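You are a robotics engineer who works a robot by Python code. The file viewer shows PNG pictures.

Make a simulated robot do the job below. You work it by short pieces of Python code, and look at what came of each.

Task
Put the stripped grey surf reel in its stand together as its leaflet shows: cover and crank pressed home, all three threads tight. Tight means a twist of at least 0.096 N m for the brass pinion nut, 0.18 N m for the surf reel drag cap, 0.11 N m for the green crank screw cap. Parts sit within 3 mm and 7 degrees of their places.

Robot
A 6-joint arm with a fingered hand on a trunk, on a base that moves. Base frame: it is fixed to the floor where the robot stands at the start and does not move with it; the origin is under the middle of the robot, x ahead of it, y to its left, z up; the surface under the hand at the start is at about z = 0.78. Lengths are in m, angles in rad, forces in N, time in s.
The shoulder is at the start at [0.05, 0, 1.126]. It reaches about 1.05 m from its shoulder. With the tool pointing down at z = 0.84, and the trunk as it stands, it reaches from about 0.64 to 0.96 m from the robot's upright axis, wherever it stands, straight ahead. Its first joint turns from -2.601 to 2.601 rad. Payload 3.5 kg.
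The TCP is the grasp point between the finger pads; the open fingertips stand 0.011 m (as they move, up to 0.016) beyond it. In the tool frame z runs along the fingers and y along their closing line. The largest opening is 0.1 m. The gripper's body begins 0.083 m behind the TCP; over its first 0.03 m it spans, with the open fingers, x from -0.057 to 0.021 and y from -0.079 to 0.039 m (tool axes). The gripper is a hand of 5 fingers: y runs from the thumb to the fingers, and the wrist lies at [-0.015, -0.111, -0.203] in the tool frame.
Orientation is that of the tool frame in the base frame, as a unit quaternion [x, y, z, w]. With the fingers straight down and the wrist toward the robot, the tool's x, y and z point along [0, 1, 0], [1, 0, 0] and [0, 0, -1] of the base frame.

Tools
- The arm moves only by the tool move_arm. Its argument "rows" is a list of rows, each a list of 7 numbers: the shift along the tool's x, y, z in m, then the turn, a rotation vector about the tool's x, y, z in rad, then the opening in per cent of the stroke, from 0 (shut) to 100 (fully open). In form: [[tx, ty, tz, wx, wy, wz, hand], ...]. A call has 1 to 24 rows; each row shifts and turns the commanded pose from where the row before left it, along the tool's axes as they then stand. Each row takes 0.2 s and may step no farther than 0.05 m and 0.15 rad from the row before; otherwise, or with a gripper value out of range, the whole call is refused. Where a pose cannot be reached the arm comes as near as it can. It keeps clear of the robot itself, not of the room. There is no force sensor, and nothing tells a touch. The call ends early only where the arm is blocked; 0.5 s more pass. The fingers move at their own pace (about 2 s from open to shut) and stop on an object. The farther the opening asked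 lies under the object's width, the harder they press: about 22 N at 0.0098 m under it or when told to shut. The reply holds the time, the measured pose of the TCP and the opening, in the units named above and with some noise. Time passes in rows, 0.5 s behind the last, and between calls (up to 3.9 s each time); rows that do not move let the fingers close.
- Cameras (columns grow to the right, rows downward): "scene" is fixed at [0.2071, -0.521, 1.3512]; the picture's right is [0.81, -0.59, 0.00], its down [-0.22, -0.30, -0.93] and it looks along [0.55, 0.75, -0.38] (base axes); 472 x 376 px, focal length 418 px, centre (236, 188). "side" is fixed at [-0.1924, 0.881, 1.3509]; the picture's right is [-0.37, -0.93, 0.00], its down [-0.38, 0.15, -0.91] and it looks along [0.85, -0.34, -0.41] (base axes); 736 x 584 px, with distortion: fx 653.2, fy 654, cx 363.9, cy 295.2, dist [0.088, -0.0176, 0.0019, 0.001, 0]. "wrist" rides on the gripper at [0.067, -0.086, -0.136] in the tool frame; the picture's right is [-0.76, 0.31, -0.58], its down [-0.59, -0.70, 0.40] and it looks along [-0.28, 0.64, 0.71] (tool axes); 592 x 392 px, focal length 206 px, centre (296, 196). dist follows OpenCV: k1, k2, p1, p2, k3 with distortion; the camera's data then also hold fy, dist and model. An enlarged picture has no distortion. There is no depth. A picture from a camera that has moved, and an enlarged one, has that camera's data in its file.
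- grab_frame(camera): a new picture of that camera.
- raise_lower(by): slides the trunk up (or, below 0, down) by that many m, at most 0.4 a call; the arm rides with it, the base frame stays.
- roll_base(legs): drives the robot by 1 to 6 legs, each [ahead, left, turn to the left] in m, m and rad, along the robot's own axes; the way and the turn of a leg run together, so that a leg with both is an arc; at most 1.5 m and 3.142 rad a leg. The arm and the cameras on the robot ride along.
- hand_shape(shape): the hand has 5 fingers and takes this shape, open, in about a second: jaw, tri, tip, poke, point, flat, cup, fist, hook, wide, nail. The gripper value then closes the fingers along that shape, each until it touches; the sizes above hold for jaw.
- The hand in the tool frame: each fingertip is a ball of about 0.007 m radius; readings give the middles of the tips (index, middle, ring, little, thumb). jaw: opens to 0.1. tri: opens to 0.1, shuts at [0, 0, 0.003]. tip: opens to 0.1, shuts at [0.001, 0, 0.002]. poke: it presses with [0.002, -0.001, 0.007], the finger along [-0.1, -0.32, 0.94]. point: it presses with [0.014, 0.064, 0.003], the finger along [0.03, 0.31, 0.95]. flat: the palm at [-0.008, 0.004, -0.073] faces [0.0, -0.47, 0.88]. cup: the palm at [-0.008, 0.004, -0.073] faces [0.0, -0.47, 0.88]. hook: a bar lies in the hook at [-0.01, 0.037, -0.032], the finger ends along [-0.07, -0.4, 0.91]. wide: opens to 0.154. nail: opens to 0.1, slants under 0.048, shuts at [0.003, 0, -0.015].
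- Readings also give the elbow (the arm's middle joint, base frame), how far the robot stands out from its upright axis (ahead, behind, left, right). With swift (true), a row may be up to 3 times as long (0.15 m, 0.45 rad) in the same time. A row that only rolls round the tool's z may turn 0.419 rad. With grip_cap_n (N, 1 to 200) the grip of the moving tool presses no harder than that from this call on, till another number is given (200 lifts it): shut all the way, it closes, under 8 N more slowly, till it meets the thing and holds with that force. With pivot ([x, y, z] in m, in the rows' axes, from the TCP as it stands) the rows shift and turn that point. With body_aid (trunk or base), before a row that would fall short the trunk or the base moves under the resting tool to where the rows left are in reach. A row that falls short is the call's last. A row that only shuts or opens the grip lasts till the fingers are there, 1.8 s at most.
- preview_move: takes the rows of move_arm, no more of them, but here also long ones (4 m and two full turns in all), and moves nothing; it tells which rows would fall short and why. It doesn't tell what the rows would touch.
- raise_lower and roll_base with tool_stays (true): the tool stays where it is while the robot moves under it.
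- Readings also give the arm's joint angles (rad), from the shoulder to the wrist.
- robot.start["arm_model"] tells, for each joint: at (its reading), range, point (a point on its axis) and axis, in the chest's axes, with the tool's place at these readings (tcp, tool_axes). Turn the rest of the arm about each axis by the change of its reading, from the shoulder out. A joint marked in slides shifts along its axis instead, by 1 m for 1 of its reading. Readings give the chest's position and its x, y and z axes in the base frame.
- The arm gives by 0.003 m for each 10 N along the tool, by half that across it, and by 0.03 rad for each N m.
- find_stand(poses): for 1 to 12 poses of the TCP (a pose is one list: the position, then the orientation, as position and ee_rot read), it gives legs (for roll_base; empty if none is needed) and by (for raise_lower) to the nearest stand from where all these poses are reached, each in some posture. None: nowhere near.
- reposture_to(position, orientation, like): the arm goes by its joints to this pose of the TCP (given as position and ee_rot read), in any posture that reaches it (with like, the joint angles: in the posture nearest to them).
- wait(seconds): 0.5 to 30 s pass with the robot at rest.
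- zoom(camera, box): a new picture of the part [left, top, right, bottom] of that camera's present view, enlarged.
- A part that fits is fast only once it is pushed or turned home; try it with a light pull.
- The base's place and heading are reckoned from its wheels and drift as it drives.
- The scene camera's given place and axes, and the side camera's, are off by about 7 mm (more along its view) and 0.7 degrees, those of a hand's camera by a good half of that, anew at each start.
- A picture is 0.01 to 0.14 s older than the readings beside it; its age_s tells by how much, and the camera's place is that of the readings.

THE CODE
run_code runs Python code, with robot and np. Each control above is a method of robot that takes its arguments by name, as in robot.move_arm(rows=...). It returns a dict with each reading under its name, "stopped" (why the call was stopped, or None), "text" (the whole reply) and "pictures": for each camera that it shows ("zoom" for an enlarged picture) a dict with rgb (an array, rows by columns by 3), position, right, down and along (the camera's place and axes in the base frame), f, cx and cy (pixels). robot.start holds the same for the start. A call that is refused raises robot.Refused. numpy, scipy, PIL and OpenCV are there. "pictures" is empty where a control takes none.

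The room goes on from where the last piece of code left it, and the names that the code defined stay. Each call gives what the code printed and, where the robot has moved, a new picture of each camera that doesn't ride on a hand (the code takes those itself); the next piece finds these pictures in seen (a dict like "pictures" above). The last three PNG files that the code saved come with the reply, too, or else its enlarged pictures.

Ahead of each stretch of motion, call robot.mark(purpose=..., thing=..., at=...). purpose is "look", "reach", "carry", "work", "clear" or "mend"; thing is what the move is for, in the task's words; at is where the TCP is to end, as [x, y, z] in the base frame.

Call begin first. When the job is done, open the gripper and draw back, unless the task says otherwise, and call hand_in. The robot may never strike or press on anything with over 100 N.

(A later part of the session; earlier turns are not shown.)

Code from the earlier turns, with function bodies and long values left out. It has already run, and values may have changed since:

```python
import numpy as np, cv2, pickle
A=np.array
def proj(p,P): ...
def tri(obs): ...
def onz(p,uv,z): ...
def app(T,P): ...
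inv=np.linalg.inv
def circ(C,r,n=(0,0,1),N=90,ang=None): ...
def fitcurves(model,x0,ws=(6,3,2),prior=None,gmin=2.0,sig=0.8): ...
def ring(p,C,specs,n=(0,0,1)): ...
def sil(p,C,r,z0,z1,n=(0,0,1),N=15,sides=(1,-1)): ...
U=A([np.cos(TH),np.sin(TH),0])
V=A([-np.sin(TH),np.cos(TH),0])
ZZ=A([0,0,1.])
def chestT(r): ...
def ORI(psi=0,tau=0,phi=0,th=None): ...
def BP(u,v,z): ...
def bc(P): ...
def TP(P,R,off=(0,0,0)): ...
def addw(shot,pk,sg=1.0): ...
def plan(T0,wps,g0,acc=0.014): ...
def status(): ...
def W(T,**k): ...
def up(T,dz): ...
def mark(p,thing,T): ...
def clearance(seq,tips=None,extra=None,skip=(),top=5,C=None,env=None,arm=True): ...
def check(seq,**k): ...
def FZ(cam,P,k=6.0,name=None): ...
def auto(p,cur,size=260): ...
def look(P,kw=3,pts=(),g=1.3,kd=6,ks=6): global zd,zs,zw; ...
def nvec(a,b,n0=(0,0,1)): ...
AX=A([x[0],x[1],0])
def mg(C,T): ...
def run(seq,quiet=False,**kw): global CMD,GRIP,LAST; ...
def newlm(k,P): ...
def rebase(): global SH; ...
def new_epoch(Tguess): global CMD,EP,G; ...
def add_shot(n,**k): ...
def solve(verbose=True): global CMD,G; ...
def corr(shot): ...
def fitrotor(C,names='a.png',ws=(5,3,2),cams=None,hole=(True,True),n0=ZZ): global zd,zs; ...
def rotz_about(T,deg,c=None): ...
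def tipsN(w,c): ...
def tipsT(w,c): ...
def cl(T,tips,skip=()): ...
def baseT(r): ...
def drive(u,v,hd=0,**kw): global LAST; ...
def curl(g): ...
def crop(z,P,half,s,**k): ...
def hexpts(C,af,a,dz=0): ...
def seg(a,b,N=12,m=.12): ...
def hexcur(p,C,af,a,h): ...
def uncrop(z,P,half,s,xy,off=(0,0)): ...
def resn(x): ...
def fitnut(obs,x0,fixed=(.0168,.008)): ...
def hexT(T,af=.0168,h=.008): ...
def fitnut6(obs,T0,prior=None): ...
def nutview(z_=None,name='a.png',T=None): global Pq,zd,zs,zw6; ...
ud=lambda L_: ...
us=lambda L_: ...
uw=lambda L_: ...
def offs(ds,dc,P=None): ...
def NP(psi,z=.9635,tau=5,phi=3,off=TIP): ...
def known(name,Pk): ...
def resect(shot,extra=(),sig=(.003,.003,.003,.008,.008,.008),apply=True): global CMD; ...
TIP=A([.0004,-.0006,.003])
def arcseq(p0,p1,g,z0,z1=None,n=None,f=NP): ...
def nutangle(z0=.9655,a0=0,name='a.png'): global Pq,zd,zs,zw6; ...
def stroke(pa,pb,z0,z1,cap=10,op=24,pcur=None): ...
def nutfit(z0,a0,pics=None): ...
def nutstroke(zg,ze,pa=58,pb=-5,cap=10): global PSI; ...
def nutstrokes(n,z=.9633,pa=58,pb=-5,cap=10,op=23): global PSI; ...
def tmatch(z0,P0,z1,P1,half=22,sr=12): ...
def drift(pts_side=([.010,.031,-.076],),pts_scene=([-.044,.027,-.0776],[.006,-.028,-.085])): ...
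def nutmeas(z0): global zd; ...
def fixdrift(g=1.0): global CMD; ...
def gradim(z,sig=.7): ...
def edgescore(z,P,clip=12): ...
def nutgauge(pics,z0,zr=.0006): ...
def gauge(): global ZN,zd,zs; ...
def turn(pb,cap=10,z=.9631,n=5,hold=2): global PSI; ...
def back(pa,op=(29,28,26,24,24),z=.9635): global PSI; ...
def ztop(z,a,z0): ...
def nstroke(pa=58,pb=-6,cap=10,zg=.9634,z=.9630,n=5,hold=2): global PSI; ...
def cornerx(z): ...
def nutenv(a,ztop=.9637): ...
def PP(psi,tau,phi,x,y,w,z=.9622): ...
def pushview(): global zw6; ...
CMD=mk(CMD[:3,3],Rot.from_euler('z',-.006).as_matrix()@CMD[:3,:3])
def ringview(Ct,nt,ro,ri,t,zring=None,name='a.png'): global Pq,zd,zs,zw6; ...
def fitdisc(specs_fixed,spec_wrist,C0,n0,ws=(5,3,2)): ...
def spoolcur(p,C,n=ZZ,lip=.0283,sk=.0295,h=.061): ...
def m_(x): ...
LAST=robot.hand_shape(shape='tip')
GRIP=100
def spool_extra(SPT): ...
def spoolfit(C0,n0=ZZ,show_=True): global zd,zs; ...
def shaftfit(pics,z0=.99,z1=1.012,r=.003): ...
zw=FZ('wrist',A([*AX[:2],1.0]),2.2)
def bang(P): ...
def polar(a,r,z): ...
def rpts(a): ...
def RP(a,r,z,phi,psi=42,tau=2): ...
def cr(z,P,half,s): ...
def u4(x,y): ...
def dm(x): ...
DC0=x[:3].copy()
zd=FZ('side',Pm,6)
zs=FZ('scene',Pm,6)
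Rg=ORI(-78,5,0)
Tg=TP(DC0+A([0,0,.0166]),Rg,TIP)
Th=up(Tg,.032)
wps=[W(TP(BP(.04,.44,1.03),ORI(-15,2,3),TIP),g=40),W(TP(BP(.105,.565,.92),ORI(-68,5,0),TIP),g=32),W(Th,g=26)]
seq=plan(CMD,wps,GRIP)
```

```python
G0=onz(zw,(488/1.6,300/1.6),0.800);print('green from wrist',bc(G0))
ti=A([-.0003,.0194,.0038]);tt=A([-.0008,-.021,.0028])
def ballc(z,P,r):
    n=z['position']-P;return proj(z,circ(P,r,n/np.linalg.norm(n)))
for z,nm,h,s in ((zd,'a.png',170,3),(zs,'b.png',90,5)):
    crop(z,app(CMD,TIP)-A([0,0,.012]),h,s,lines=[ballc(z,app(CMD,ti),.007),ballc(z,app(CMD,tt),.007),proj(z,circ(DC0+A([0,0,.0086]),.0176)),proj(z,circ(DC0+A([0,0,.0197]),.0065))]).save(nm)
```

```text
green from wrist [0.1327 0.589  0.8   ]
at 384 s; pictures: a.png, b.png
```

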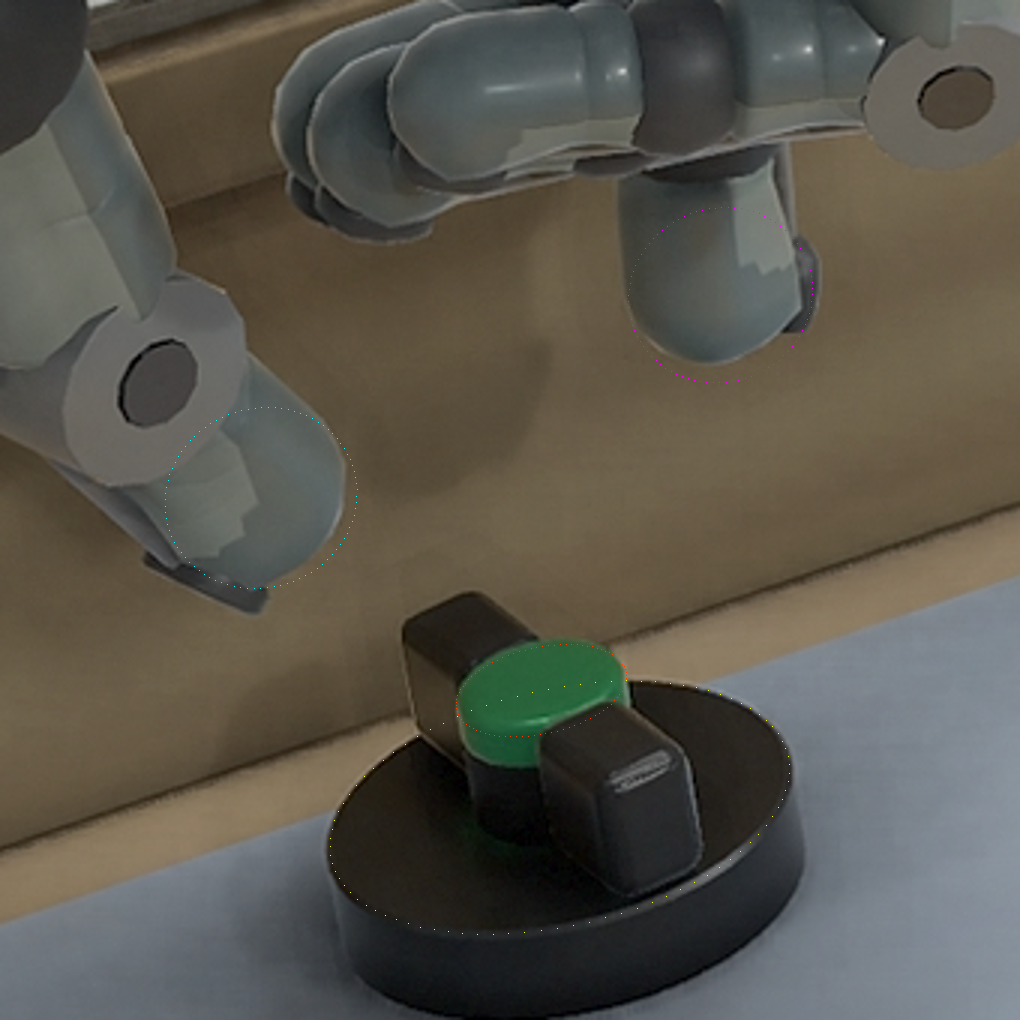

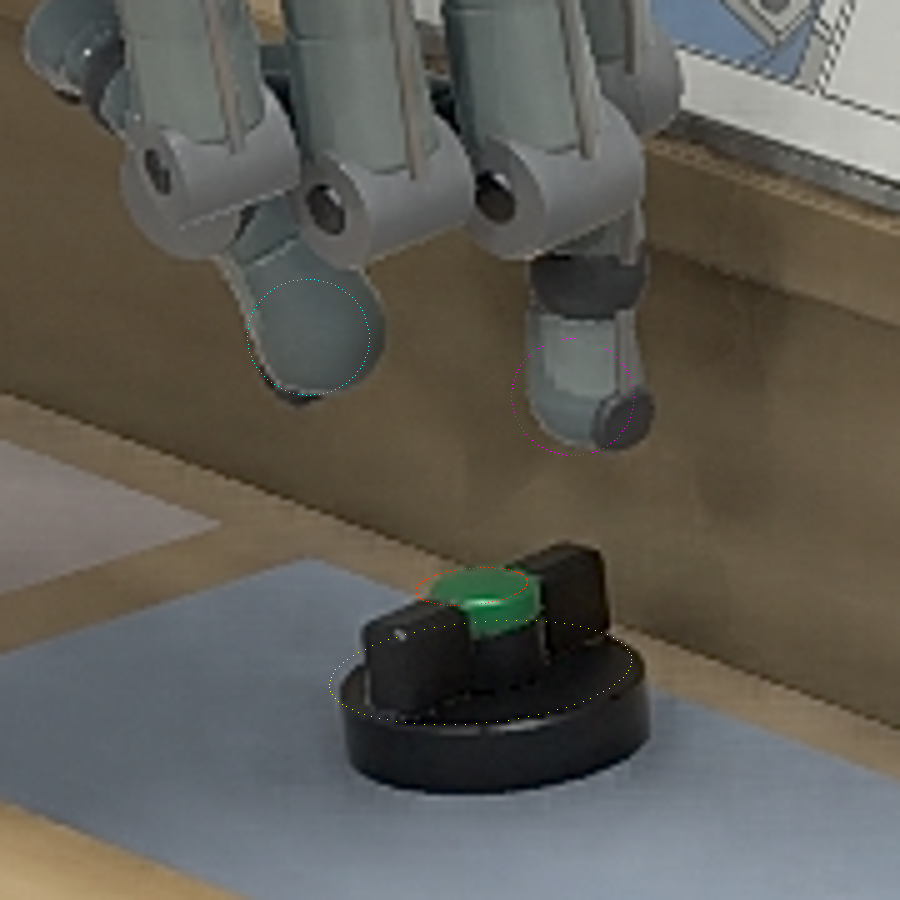

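```python
Tg=TP(BP(.1327,.5887,.7970),Rg,TIP)
seq=[(up(Tg,d),g) for d,g in ((.024,20),(.014,20),(.006,20),(.002,20),(0,20))]
run(seq,quiet=True);status()
look(DC0+A([0,0,.015]),kw=4,pts=[DC0+A([0,0,.0197])])
crop(zd,DC0+A([0,0,.016]),150,3.3).save('a.png');crop(zs,DC0+A([0,0,.016]),80,6).save('b.png')
```

```text
t 385.8 bench [0.1371 0.5758 0.8012] err mm [  8.1 -10.4   1.2] rot [-0.0002 -0.0013 -0.0118] w 0.0206 chest z 1.2084
   tips [[0.0001, 0.0175, 0.0044], [-0.0087, -0.0124, -0.0328], [-0.0226, -0.0174, -0.0409], [-0.0332, -0.016, -0.0492], [-0.0004, -0.0176, 0.0021]] q [-0.559, 1.302, 0.0, 0.295, -0.634, -1.494, 2.065]
at 386 s; pictures: scene, side, c.png, a.png, b.png
```

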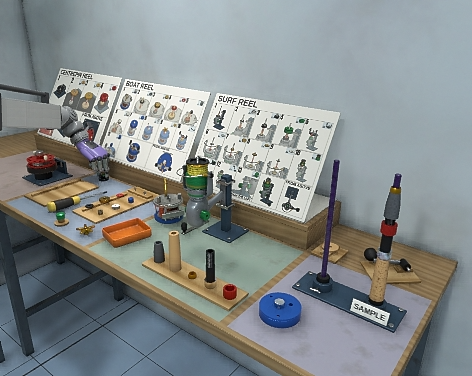

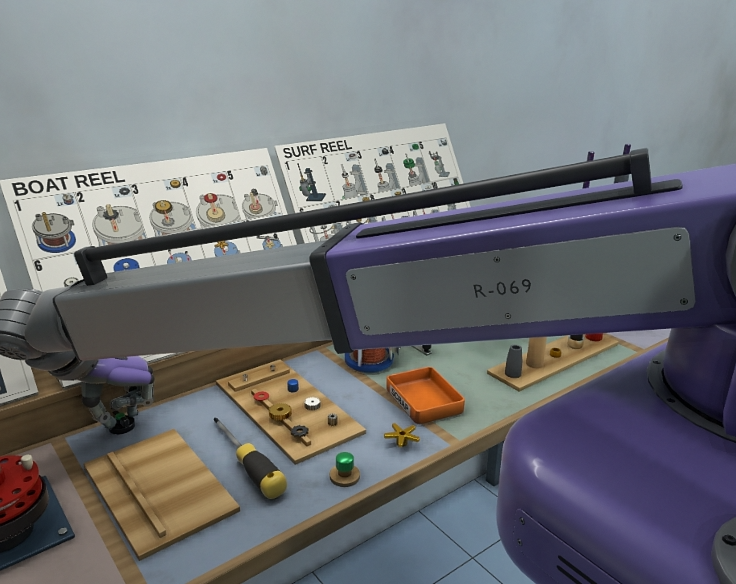

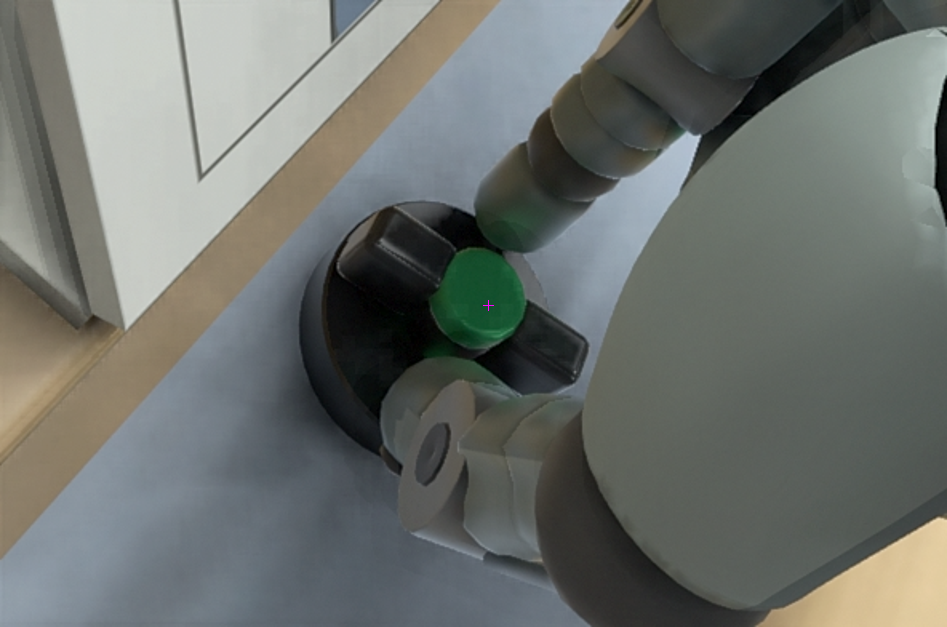

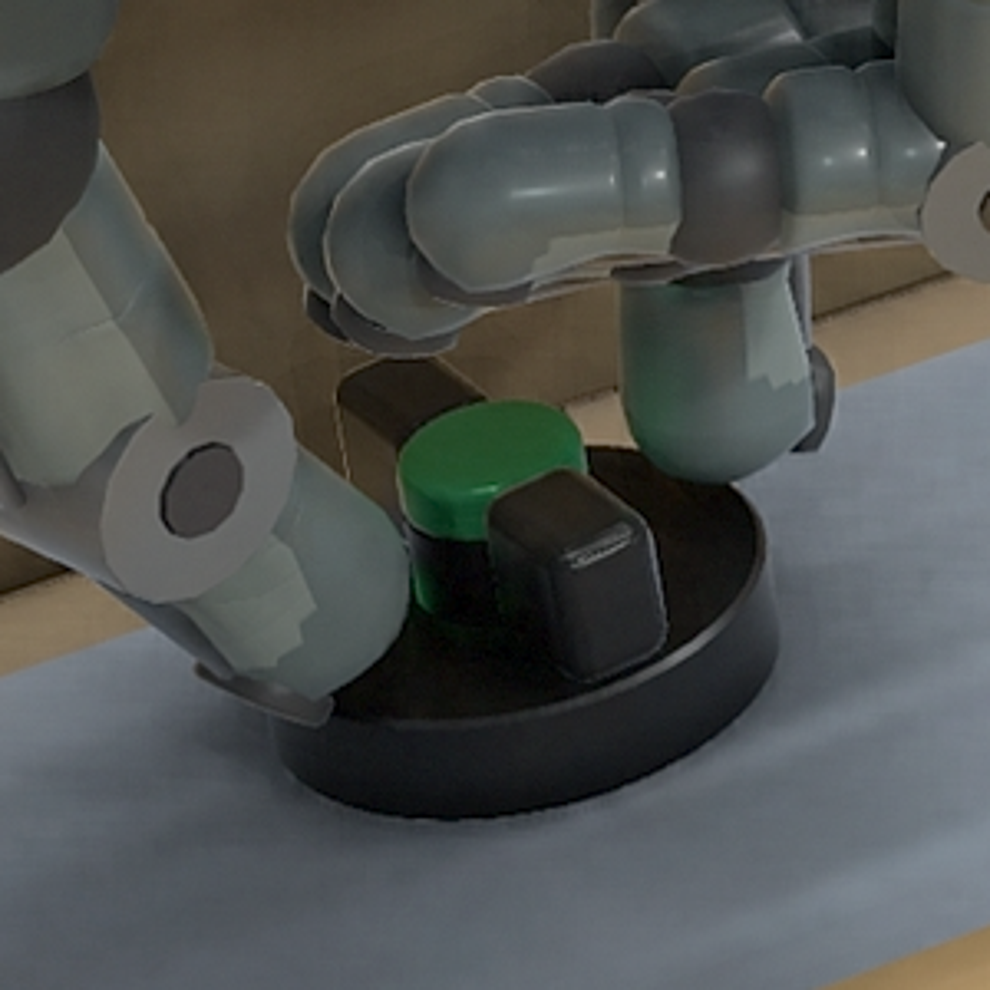

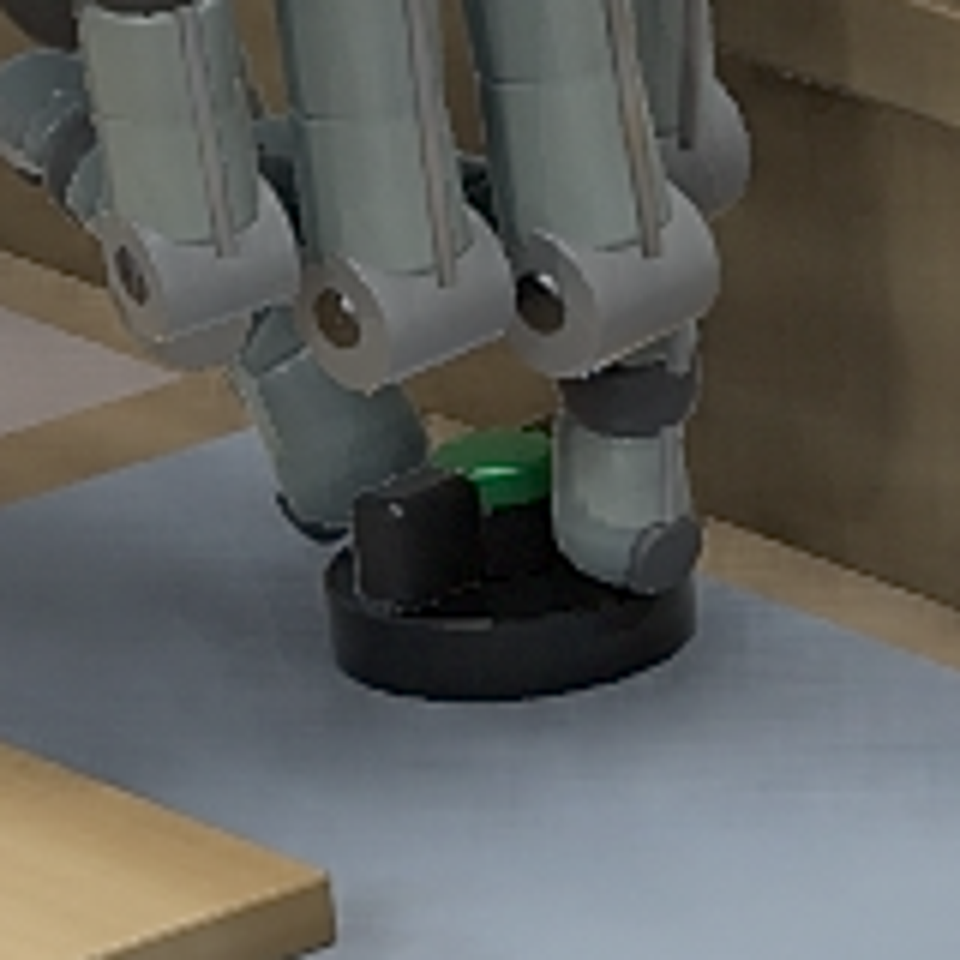

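```python
Pq=DC0+A([0,0,.016])
pn,e=tri([(zd,uncrop(zd,Pq,150,3.3,(308,722),(0,0))),(zs,uncrop(zs,Pq,80,6,(325-14,540-7),(0,0)))]);print('nail',(bc(pn)-bc(DC0))*1000,e)
G0=onz(zw,(482/1.6,293/1.6),0.799);print('green from wrist',bc(G0),app(inv(CMD),G0))
# thumb ball and index ball
pt,e=tri([(zd,uncrop(zd,Pq,150,3.3,(300,578),(0,0))),(zs,uncrop(zs,Pq,80,6,(348-14,455-7),(0,0)))]);print('thumb',(bc(pt)-bc(DC0))*1000,e)
pi_,e=tri([(zd,uncrop(zd,Pq,150,3.3,(717,390),(0,0))),(zs,uncrop(zs,Pq,80,6,(622-14,522-7),(0,0)))]);print('index',(bc(pi_)-bc(DC0))*1000,e)
```

```text
nail [-8.5207 17.5669  8.3588] [3.1093088872760614e-05, 3.109308887273526e-05]
green from wrist [0.1342 0.5884 0.799 ] [ 0.0019 -0.      0.0011]
thumb [-5.6927 15.65   17.8103] [0.0005359772878540378, 0.0005359772878541291]
index [  2.6698 -17.5611  16.1625] [0.00038484430633273356, 0.00038484430633247573]
at 386 s; pictures: none, as the robot has not moved
```

```python
T=up(CMD,.0006);T[:3,3]+=.0014*U
run([(T,20),(T,0),(T,0)],quiet=True,grip_cap_n=8);status()
look(Pq,kw=4,pts=[DC0+A([0,0,.0197])])
crop(zd,Pq,150,3.3).save('a.png');crop(zs,Pq,80,6).save('b.png')
```

```text
t 387.2 bench [0.1382 0.5773 0.8016] err mm [ 7.4 -9.   1. ] rot [-0.0002 -0.0013 -0.0118] w 0.0197 chest z 1.2084
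   tips [[0.0015, 0.0134, 0.0033], [-0.0087, -0.0124, -0.0328], [-0.024, -0.0171, -0.0414], [-0.0332, -0.016, -0.0492], [-0.0001, -0.0136, 0.0038]] q [-0.557, 1.304, 0.0, 0.295, -0.634, -1.496, 2.063]
at 387 s; pictures: scene, side, c.png, a.png, b.png
```

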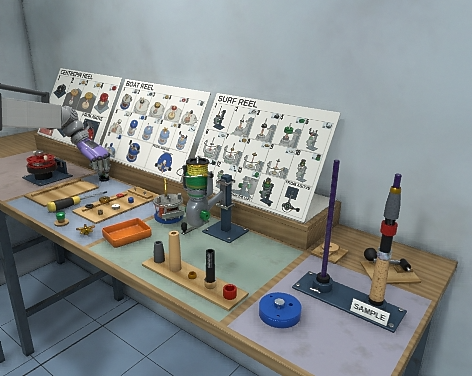

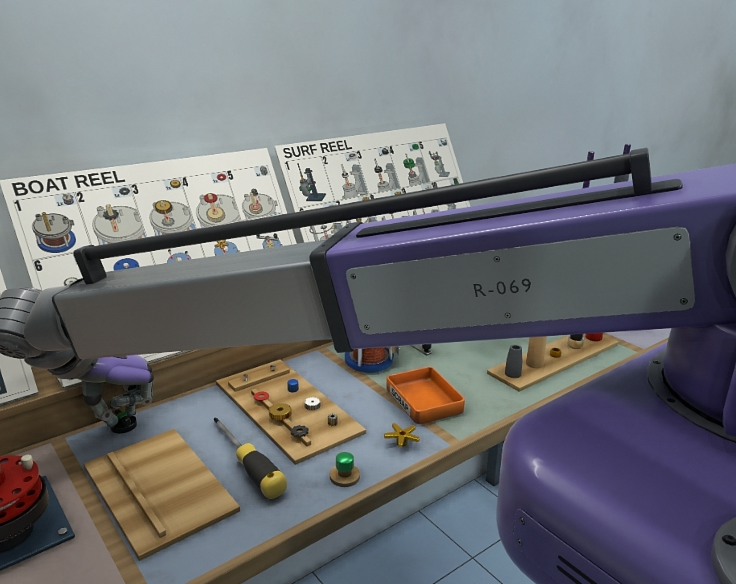

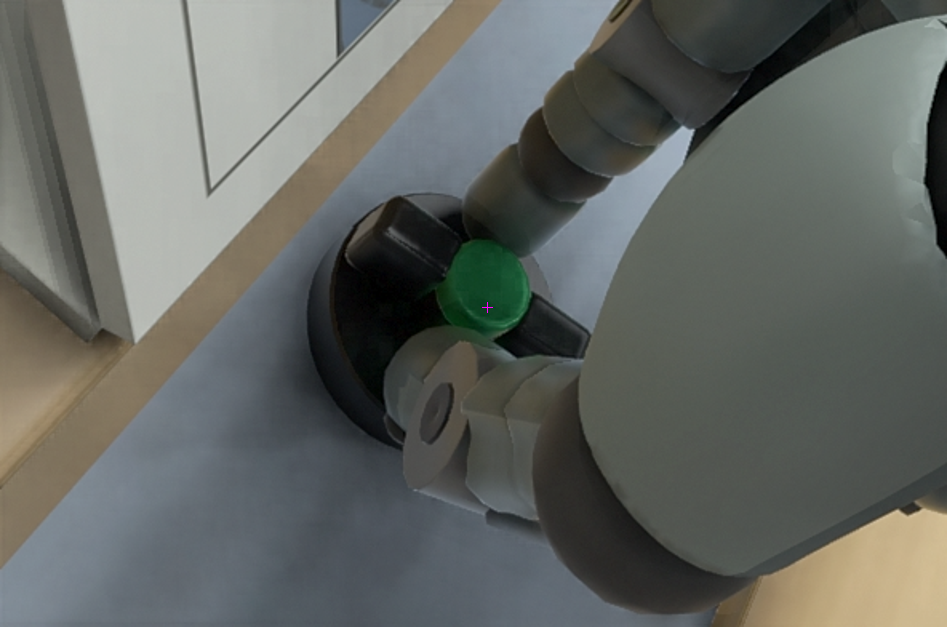

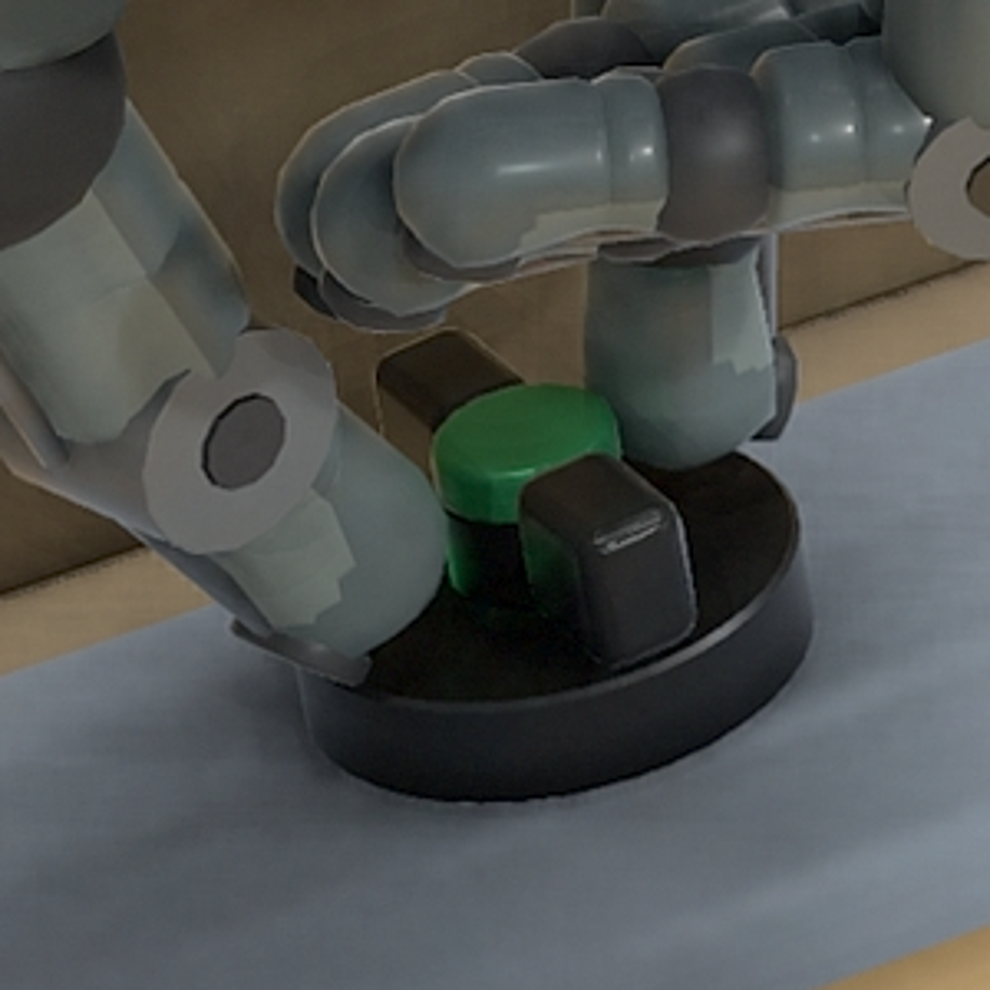

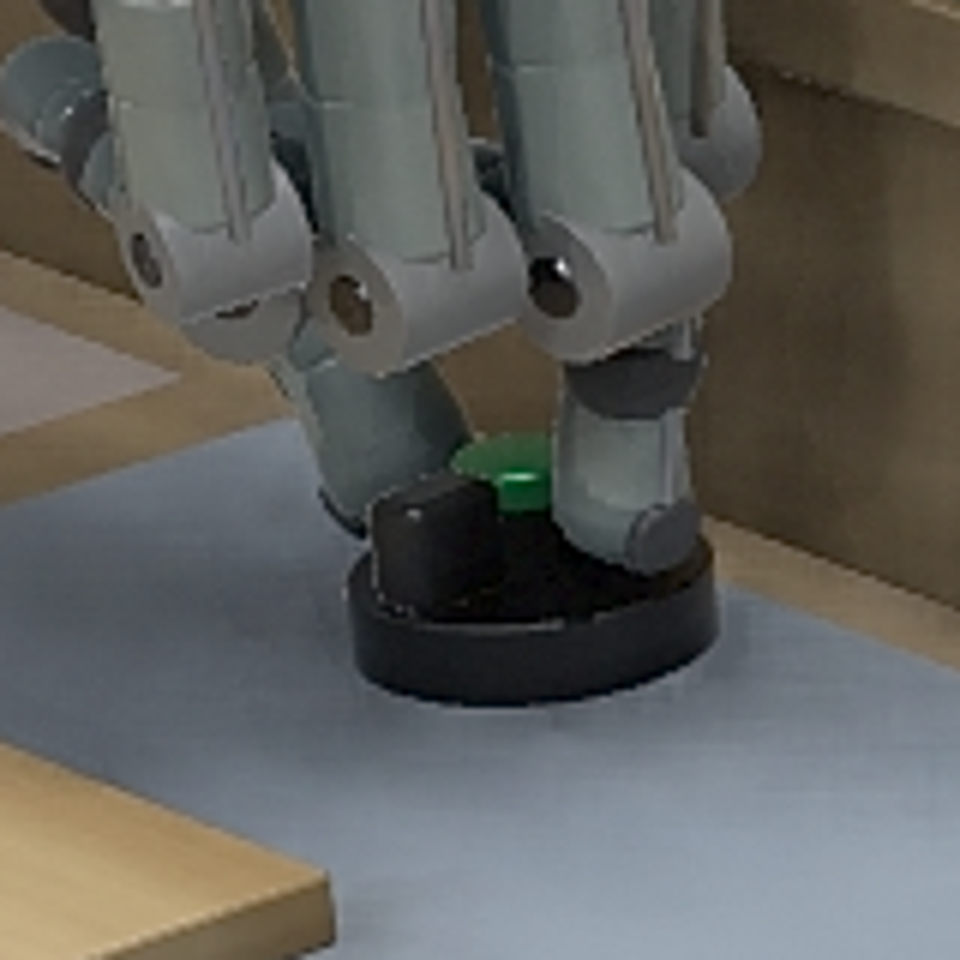

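```python
mark('carry','surf reel drag cap',A([*AX[:2],1.04]))
run([(up(CMD,d),0) for d in (.002,.007,.015)],quiet=True);status()
Pq=DC0+A([0,0,.016+.015])
look(Pq,kw=4)
def capmodel(p,C,n,top=True):
    return ring(p,C,[(.0176,0,[(-80,80)])],n)+sil(p,C,.0176,.002,.0065,n)
def capfit(C0,n0=ZZ,pics=None,extra=None):
    pics=pics or (zd,zs)
    def m(x):
        n=nvec(x[3],x[4],n0);o=[]
        for p in pics: o+=capmodel(p,x[:3],n)
        if extra: o+=extra(x[:3],n)
        return o
    x,e=fitcurves(m,[*C0,0,0],ws=(10,5,2),prior=[.004,.004,.004,.15,.15]);n=nvec(x[3],x[4],n0);cur=m(x)
    print('cap',bc(x[:3]),'tilt',np.degrees([n@U,n@V]).round(1),e)
    return x[:3],n,cur
crop(zd,Pq,150,3.3).save('a.png');crop(zs,Pq,80,6).save('b.png')
```

```text
t 388.4 bench [0.1382 0.5762 0.8159] err mm [  7.7 -10.1   0.3] rot [-0.0002 -0.0013 -0.0118] w 0.0121 chest z 1.2084
   tips [[0.0012, 0.014, 0.0035], [-0.0087, -0.0124, -0.0328], [-0.024, -0.0171, -0.0414], [-0.0332, -0.016, -0.0492], [-0.0001, -0.0136, 0.0038]] q [-0.559, 1.323, 0.0, 0.291, -0.632, -1.511, 2.053]
at 389 s; pictures: scene, side, c.png, a.png, b.png
```

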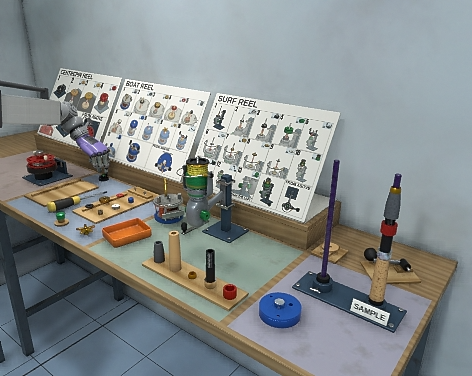

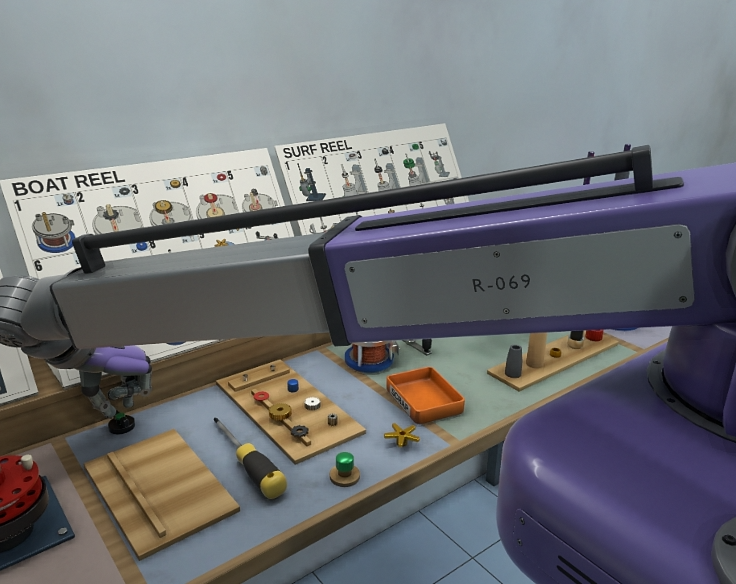

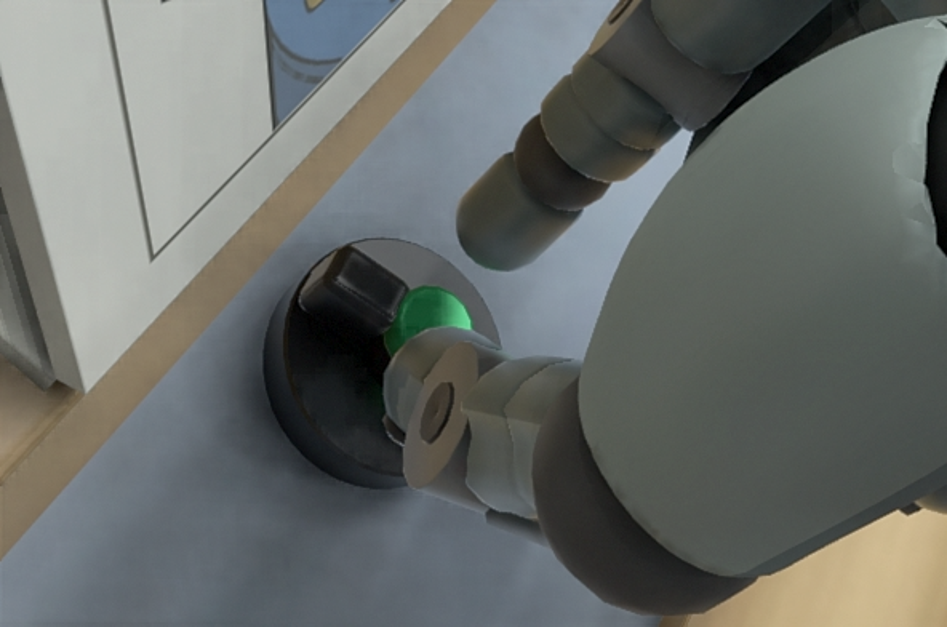

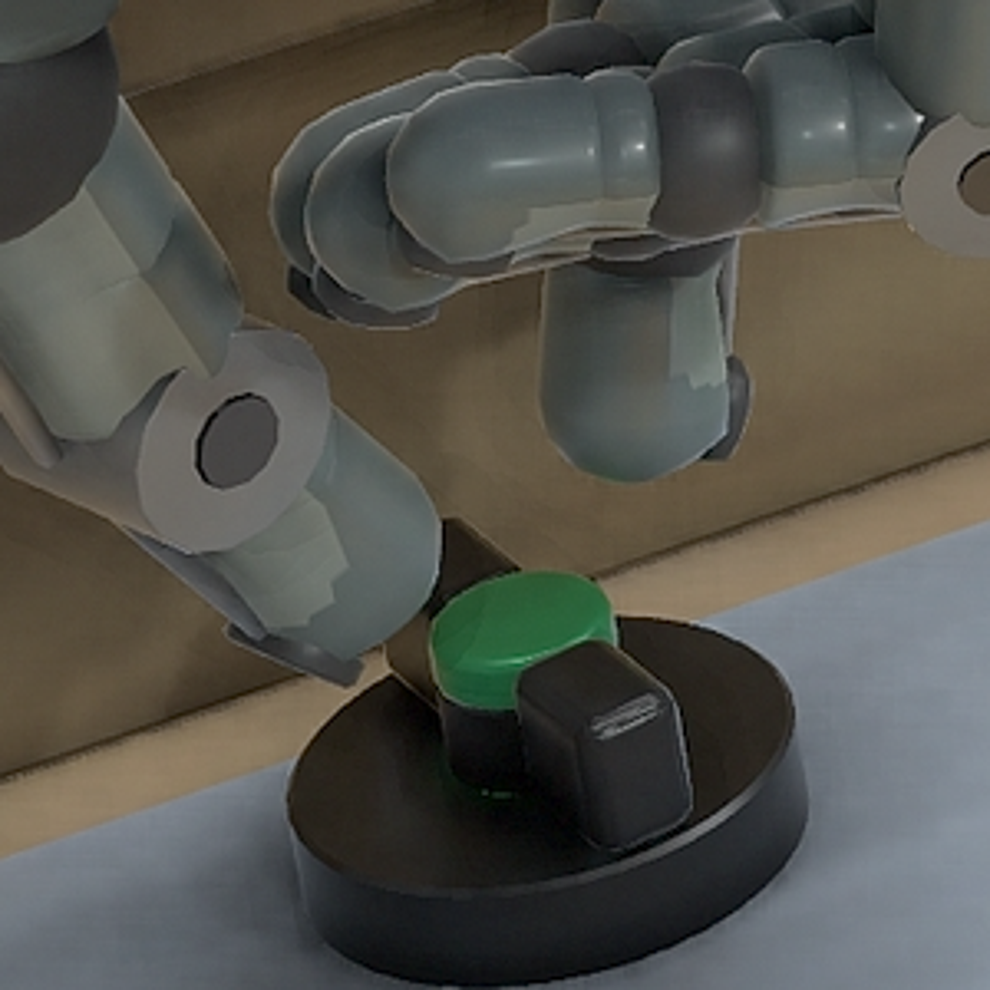

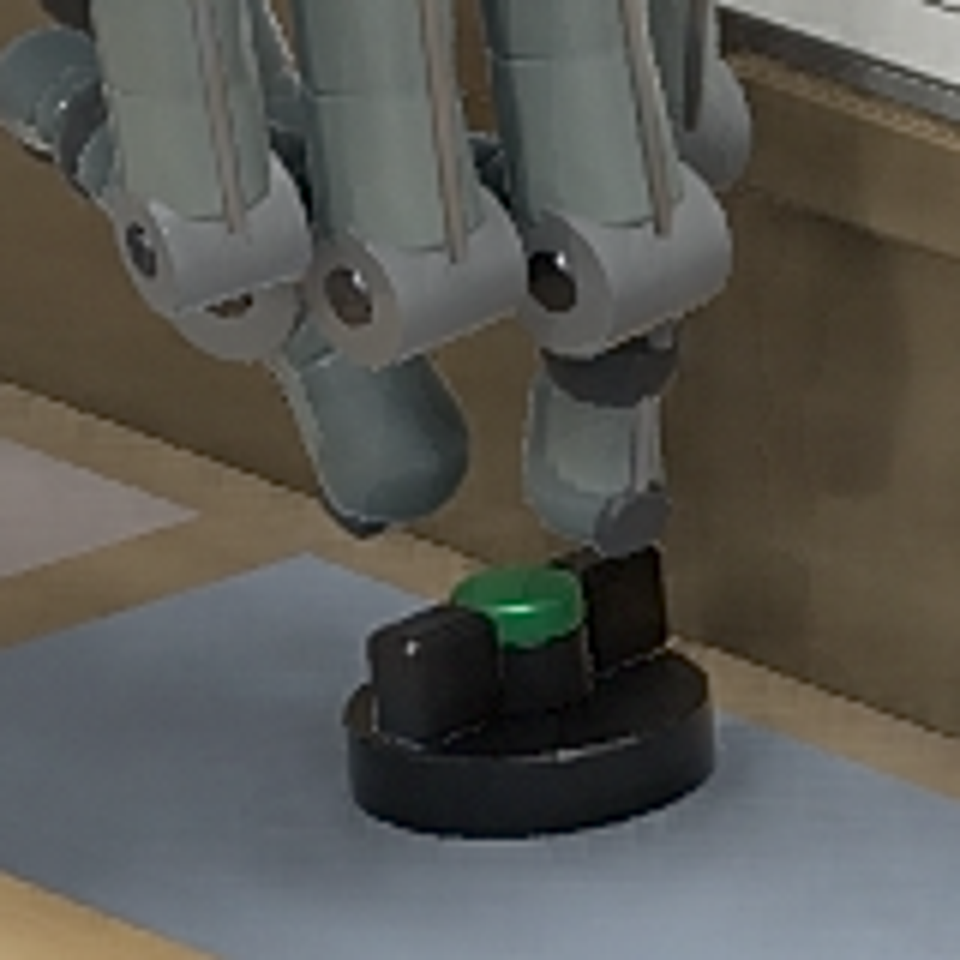

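```python
status()
zd=FZ('side',DC0+A([0,0,.02]),6);zw=FZ('wrist',DC0+A([0,0,.02]),5)
def dm(x):
    C=A([x[0],x[1],.7803]);Cw=C+A([x[2],x[3],0])
    return ring(zd,C,[(.0176,0,[(-80,80)]),(.0176,.0086,[(95,115),(-130,-95)])],ZZ)+sil(zd,C,.0176,.002,.006,ZZ)
x,e=fitcurves(lambda x:dm([*x,0,0]),[*(DC0-.0027*V+.001*U)[:2]],ws=(10,4,2),prior=[.003,.003]);DC1=A([x[0],x[1],.7803]);print(bc(DC1),e)
crop(zw,DC1+A([0,0,.015]),170,3,lines=[proj(zw,circ(DC1+A([0,0,h]),r)) for r,h in ((.0176,0),(.0176,.0086),(.0065,.0197))]).save('a.png')
crop(zd,DC1+A([0,0,.02]),170,3,lines=[proj(zd,circ(DC1+A([0,0,h]),r)) for r,h in ((.0176,0),(.0176,.0086),(.0065,.0197))]+[ballc(zd,app(CMD,A([.0005,.0135,.0035])),.007),ballc(zd,app(CMD,A([0,-.0136,.003])),.0085)]).save('b.png')
```

```text
t 388.4 bench [0.1382 0.5762 0.8159] err mm [  7.7 -10.1   0.3] rot [-0.0002 -0.0013 -0.0118] w 0.0121 chest z 1.2084
   tips [[0.0012, 0.014, 0.0035], [-0.0087, -0.0124, -0.0328], [-0.024, -0.0171, -0.0414], [-0.0332, -0.016, -0.0492], [-0.0001, -0.0136, 0.0038]] q [-0.559, 1.323, 0.0, 0.291, -0.632, -1.511, 2.053]
[0.1329 0.5897 0.7803] 0.22979300329516392
at 390 s; pictures: a.png, b.png
```

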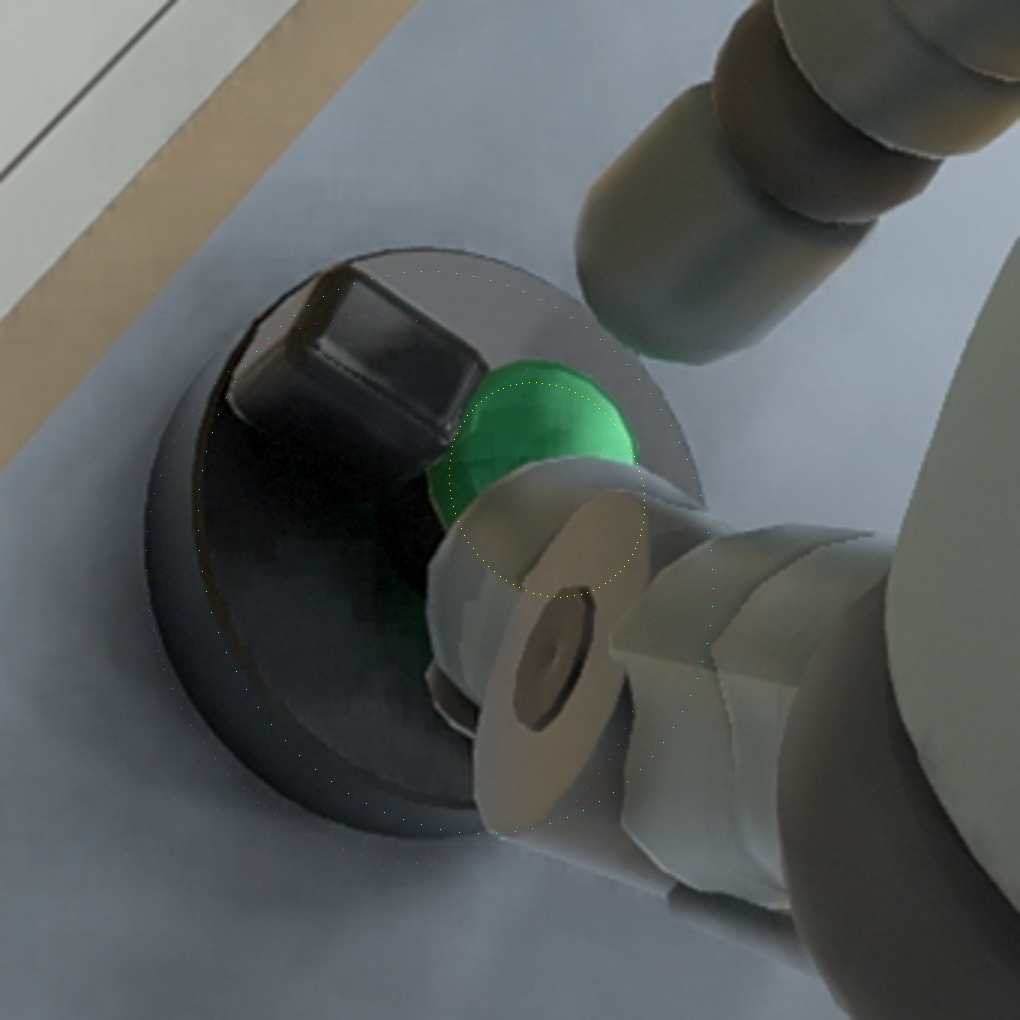

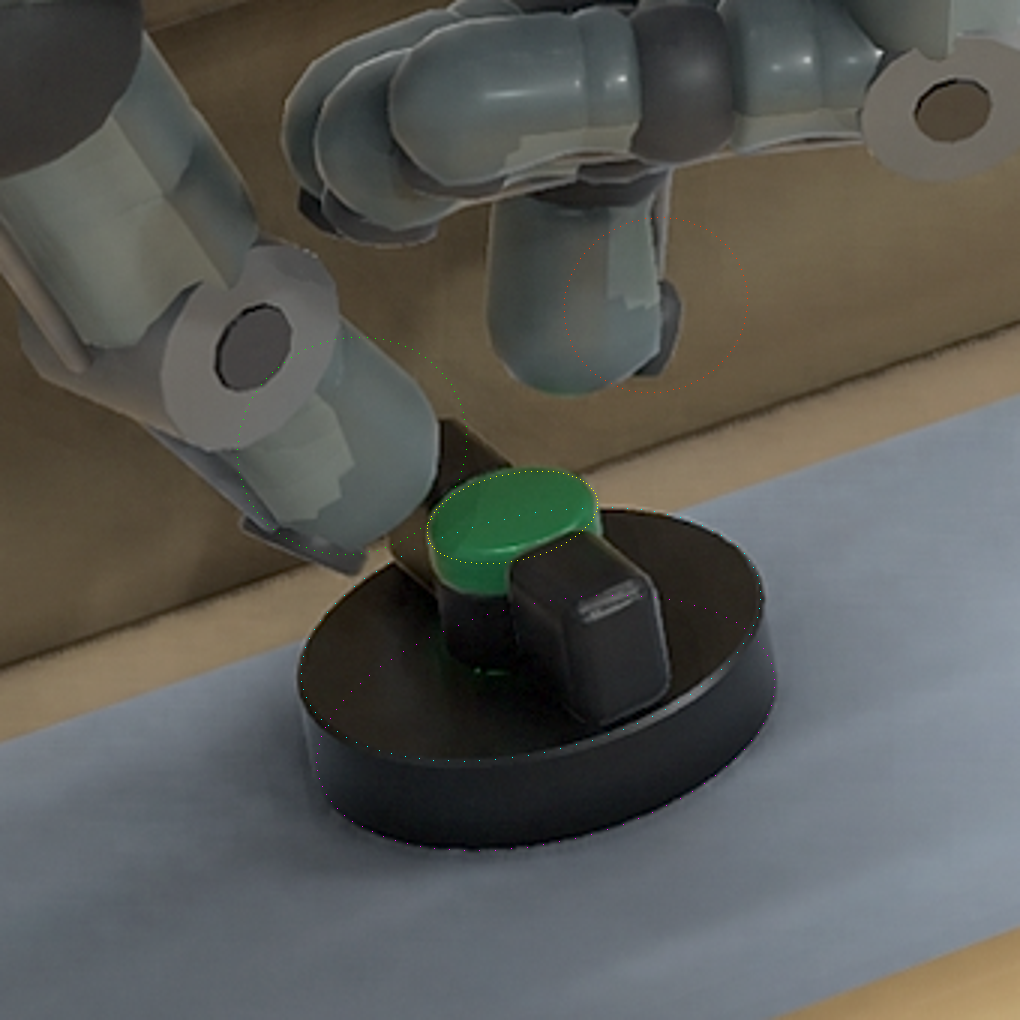

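```python
def wm(x):
    C=A([x[0],x[1],.7798])
    return ring(zw,C,[(.0176,0,[(-50,60)]),(.0176,.0086,[(130,200)])],ZZ)+ring(zw,C,[(.0065,.0197,[(150,230)])],ZZ)
x,e=fitcurves(wm,[*(DC1-.0012*V)[:2]],ws=(8,4,2),prior=[.003,.003]);DCw=A([x[0],x[1],.7803]);print(bc(DCw),e)
auto(zw,wm(x),700).save('a.png')
```

```text
[0.1339 0.5885 0.7803] 0.27724498314984714
at 390 s; pictures: a.png
```

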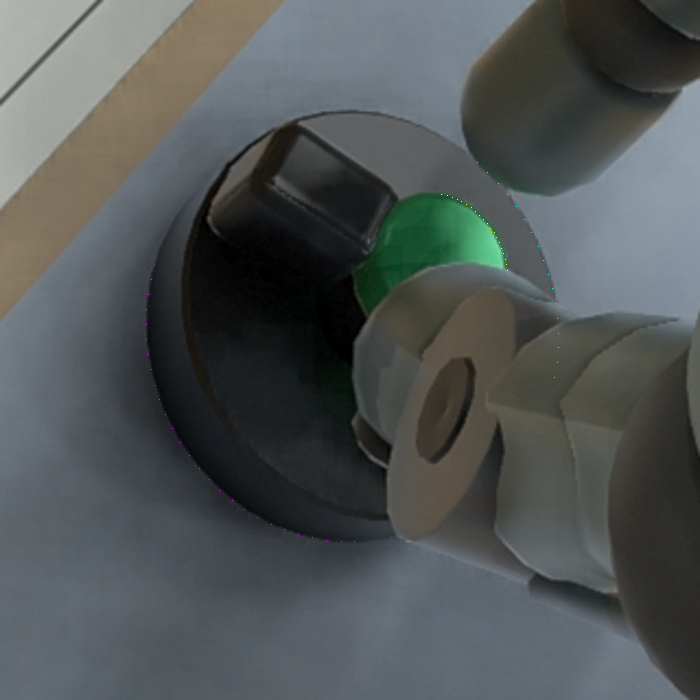

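```python
Rg=ORI(-78,5,1.5)
PC=A([.0004,-.0004,.003])
Tg=TP(BP(.1339,.5885,.7975),Rg,PC)
mark('mend','surf reel drag cap',Tg)
run([(CMD,15),(up(Tg,.011),15),(up(Tg,.006),15),(up(Tg,.004),15)],quiet=True);status()
Pq=DC1+A([0,0,.016])
look(Pq,kw=5)
crop(zd,Pq,150,3.3).save('a.png');crop(zs,Pq,80,6).save('b.png')
```

```text
t 392.1 bench [0.1382 0.5771 0.8057] err mm [ 7.7 -9.   1.3] rot [ 0.001   0.0051 -0.0147] w 0.0147 chest z 1.2084
   tips [[0.0012, 0.014, 0.0035], [-0.0095, -0.0122, -0.0332], [-0.024, -0.0171, -0.0414], [-0.0332, -0.016, -0.0492], [0.0004, -0.015, 0.0023]] q [-0.55, 1.312, 0.0, 0.293, -0.606, -1.489, 2.049]
at 392 s; pictures: scene, side, c.png, a.png, b.png
```

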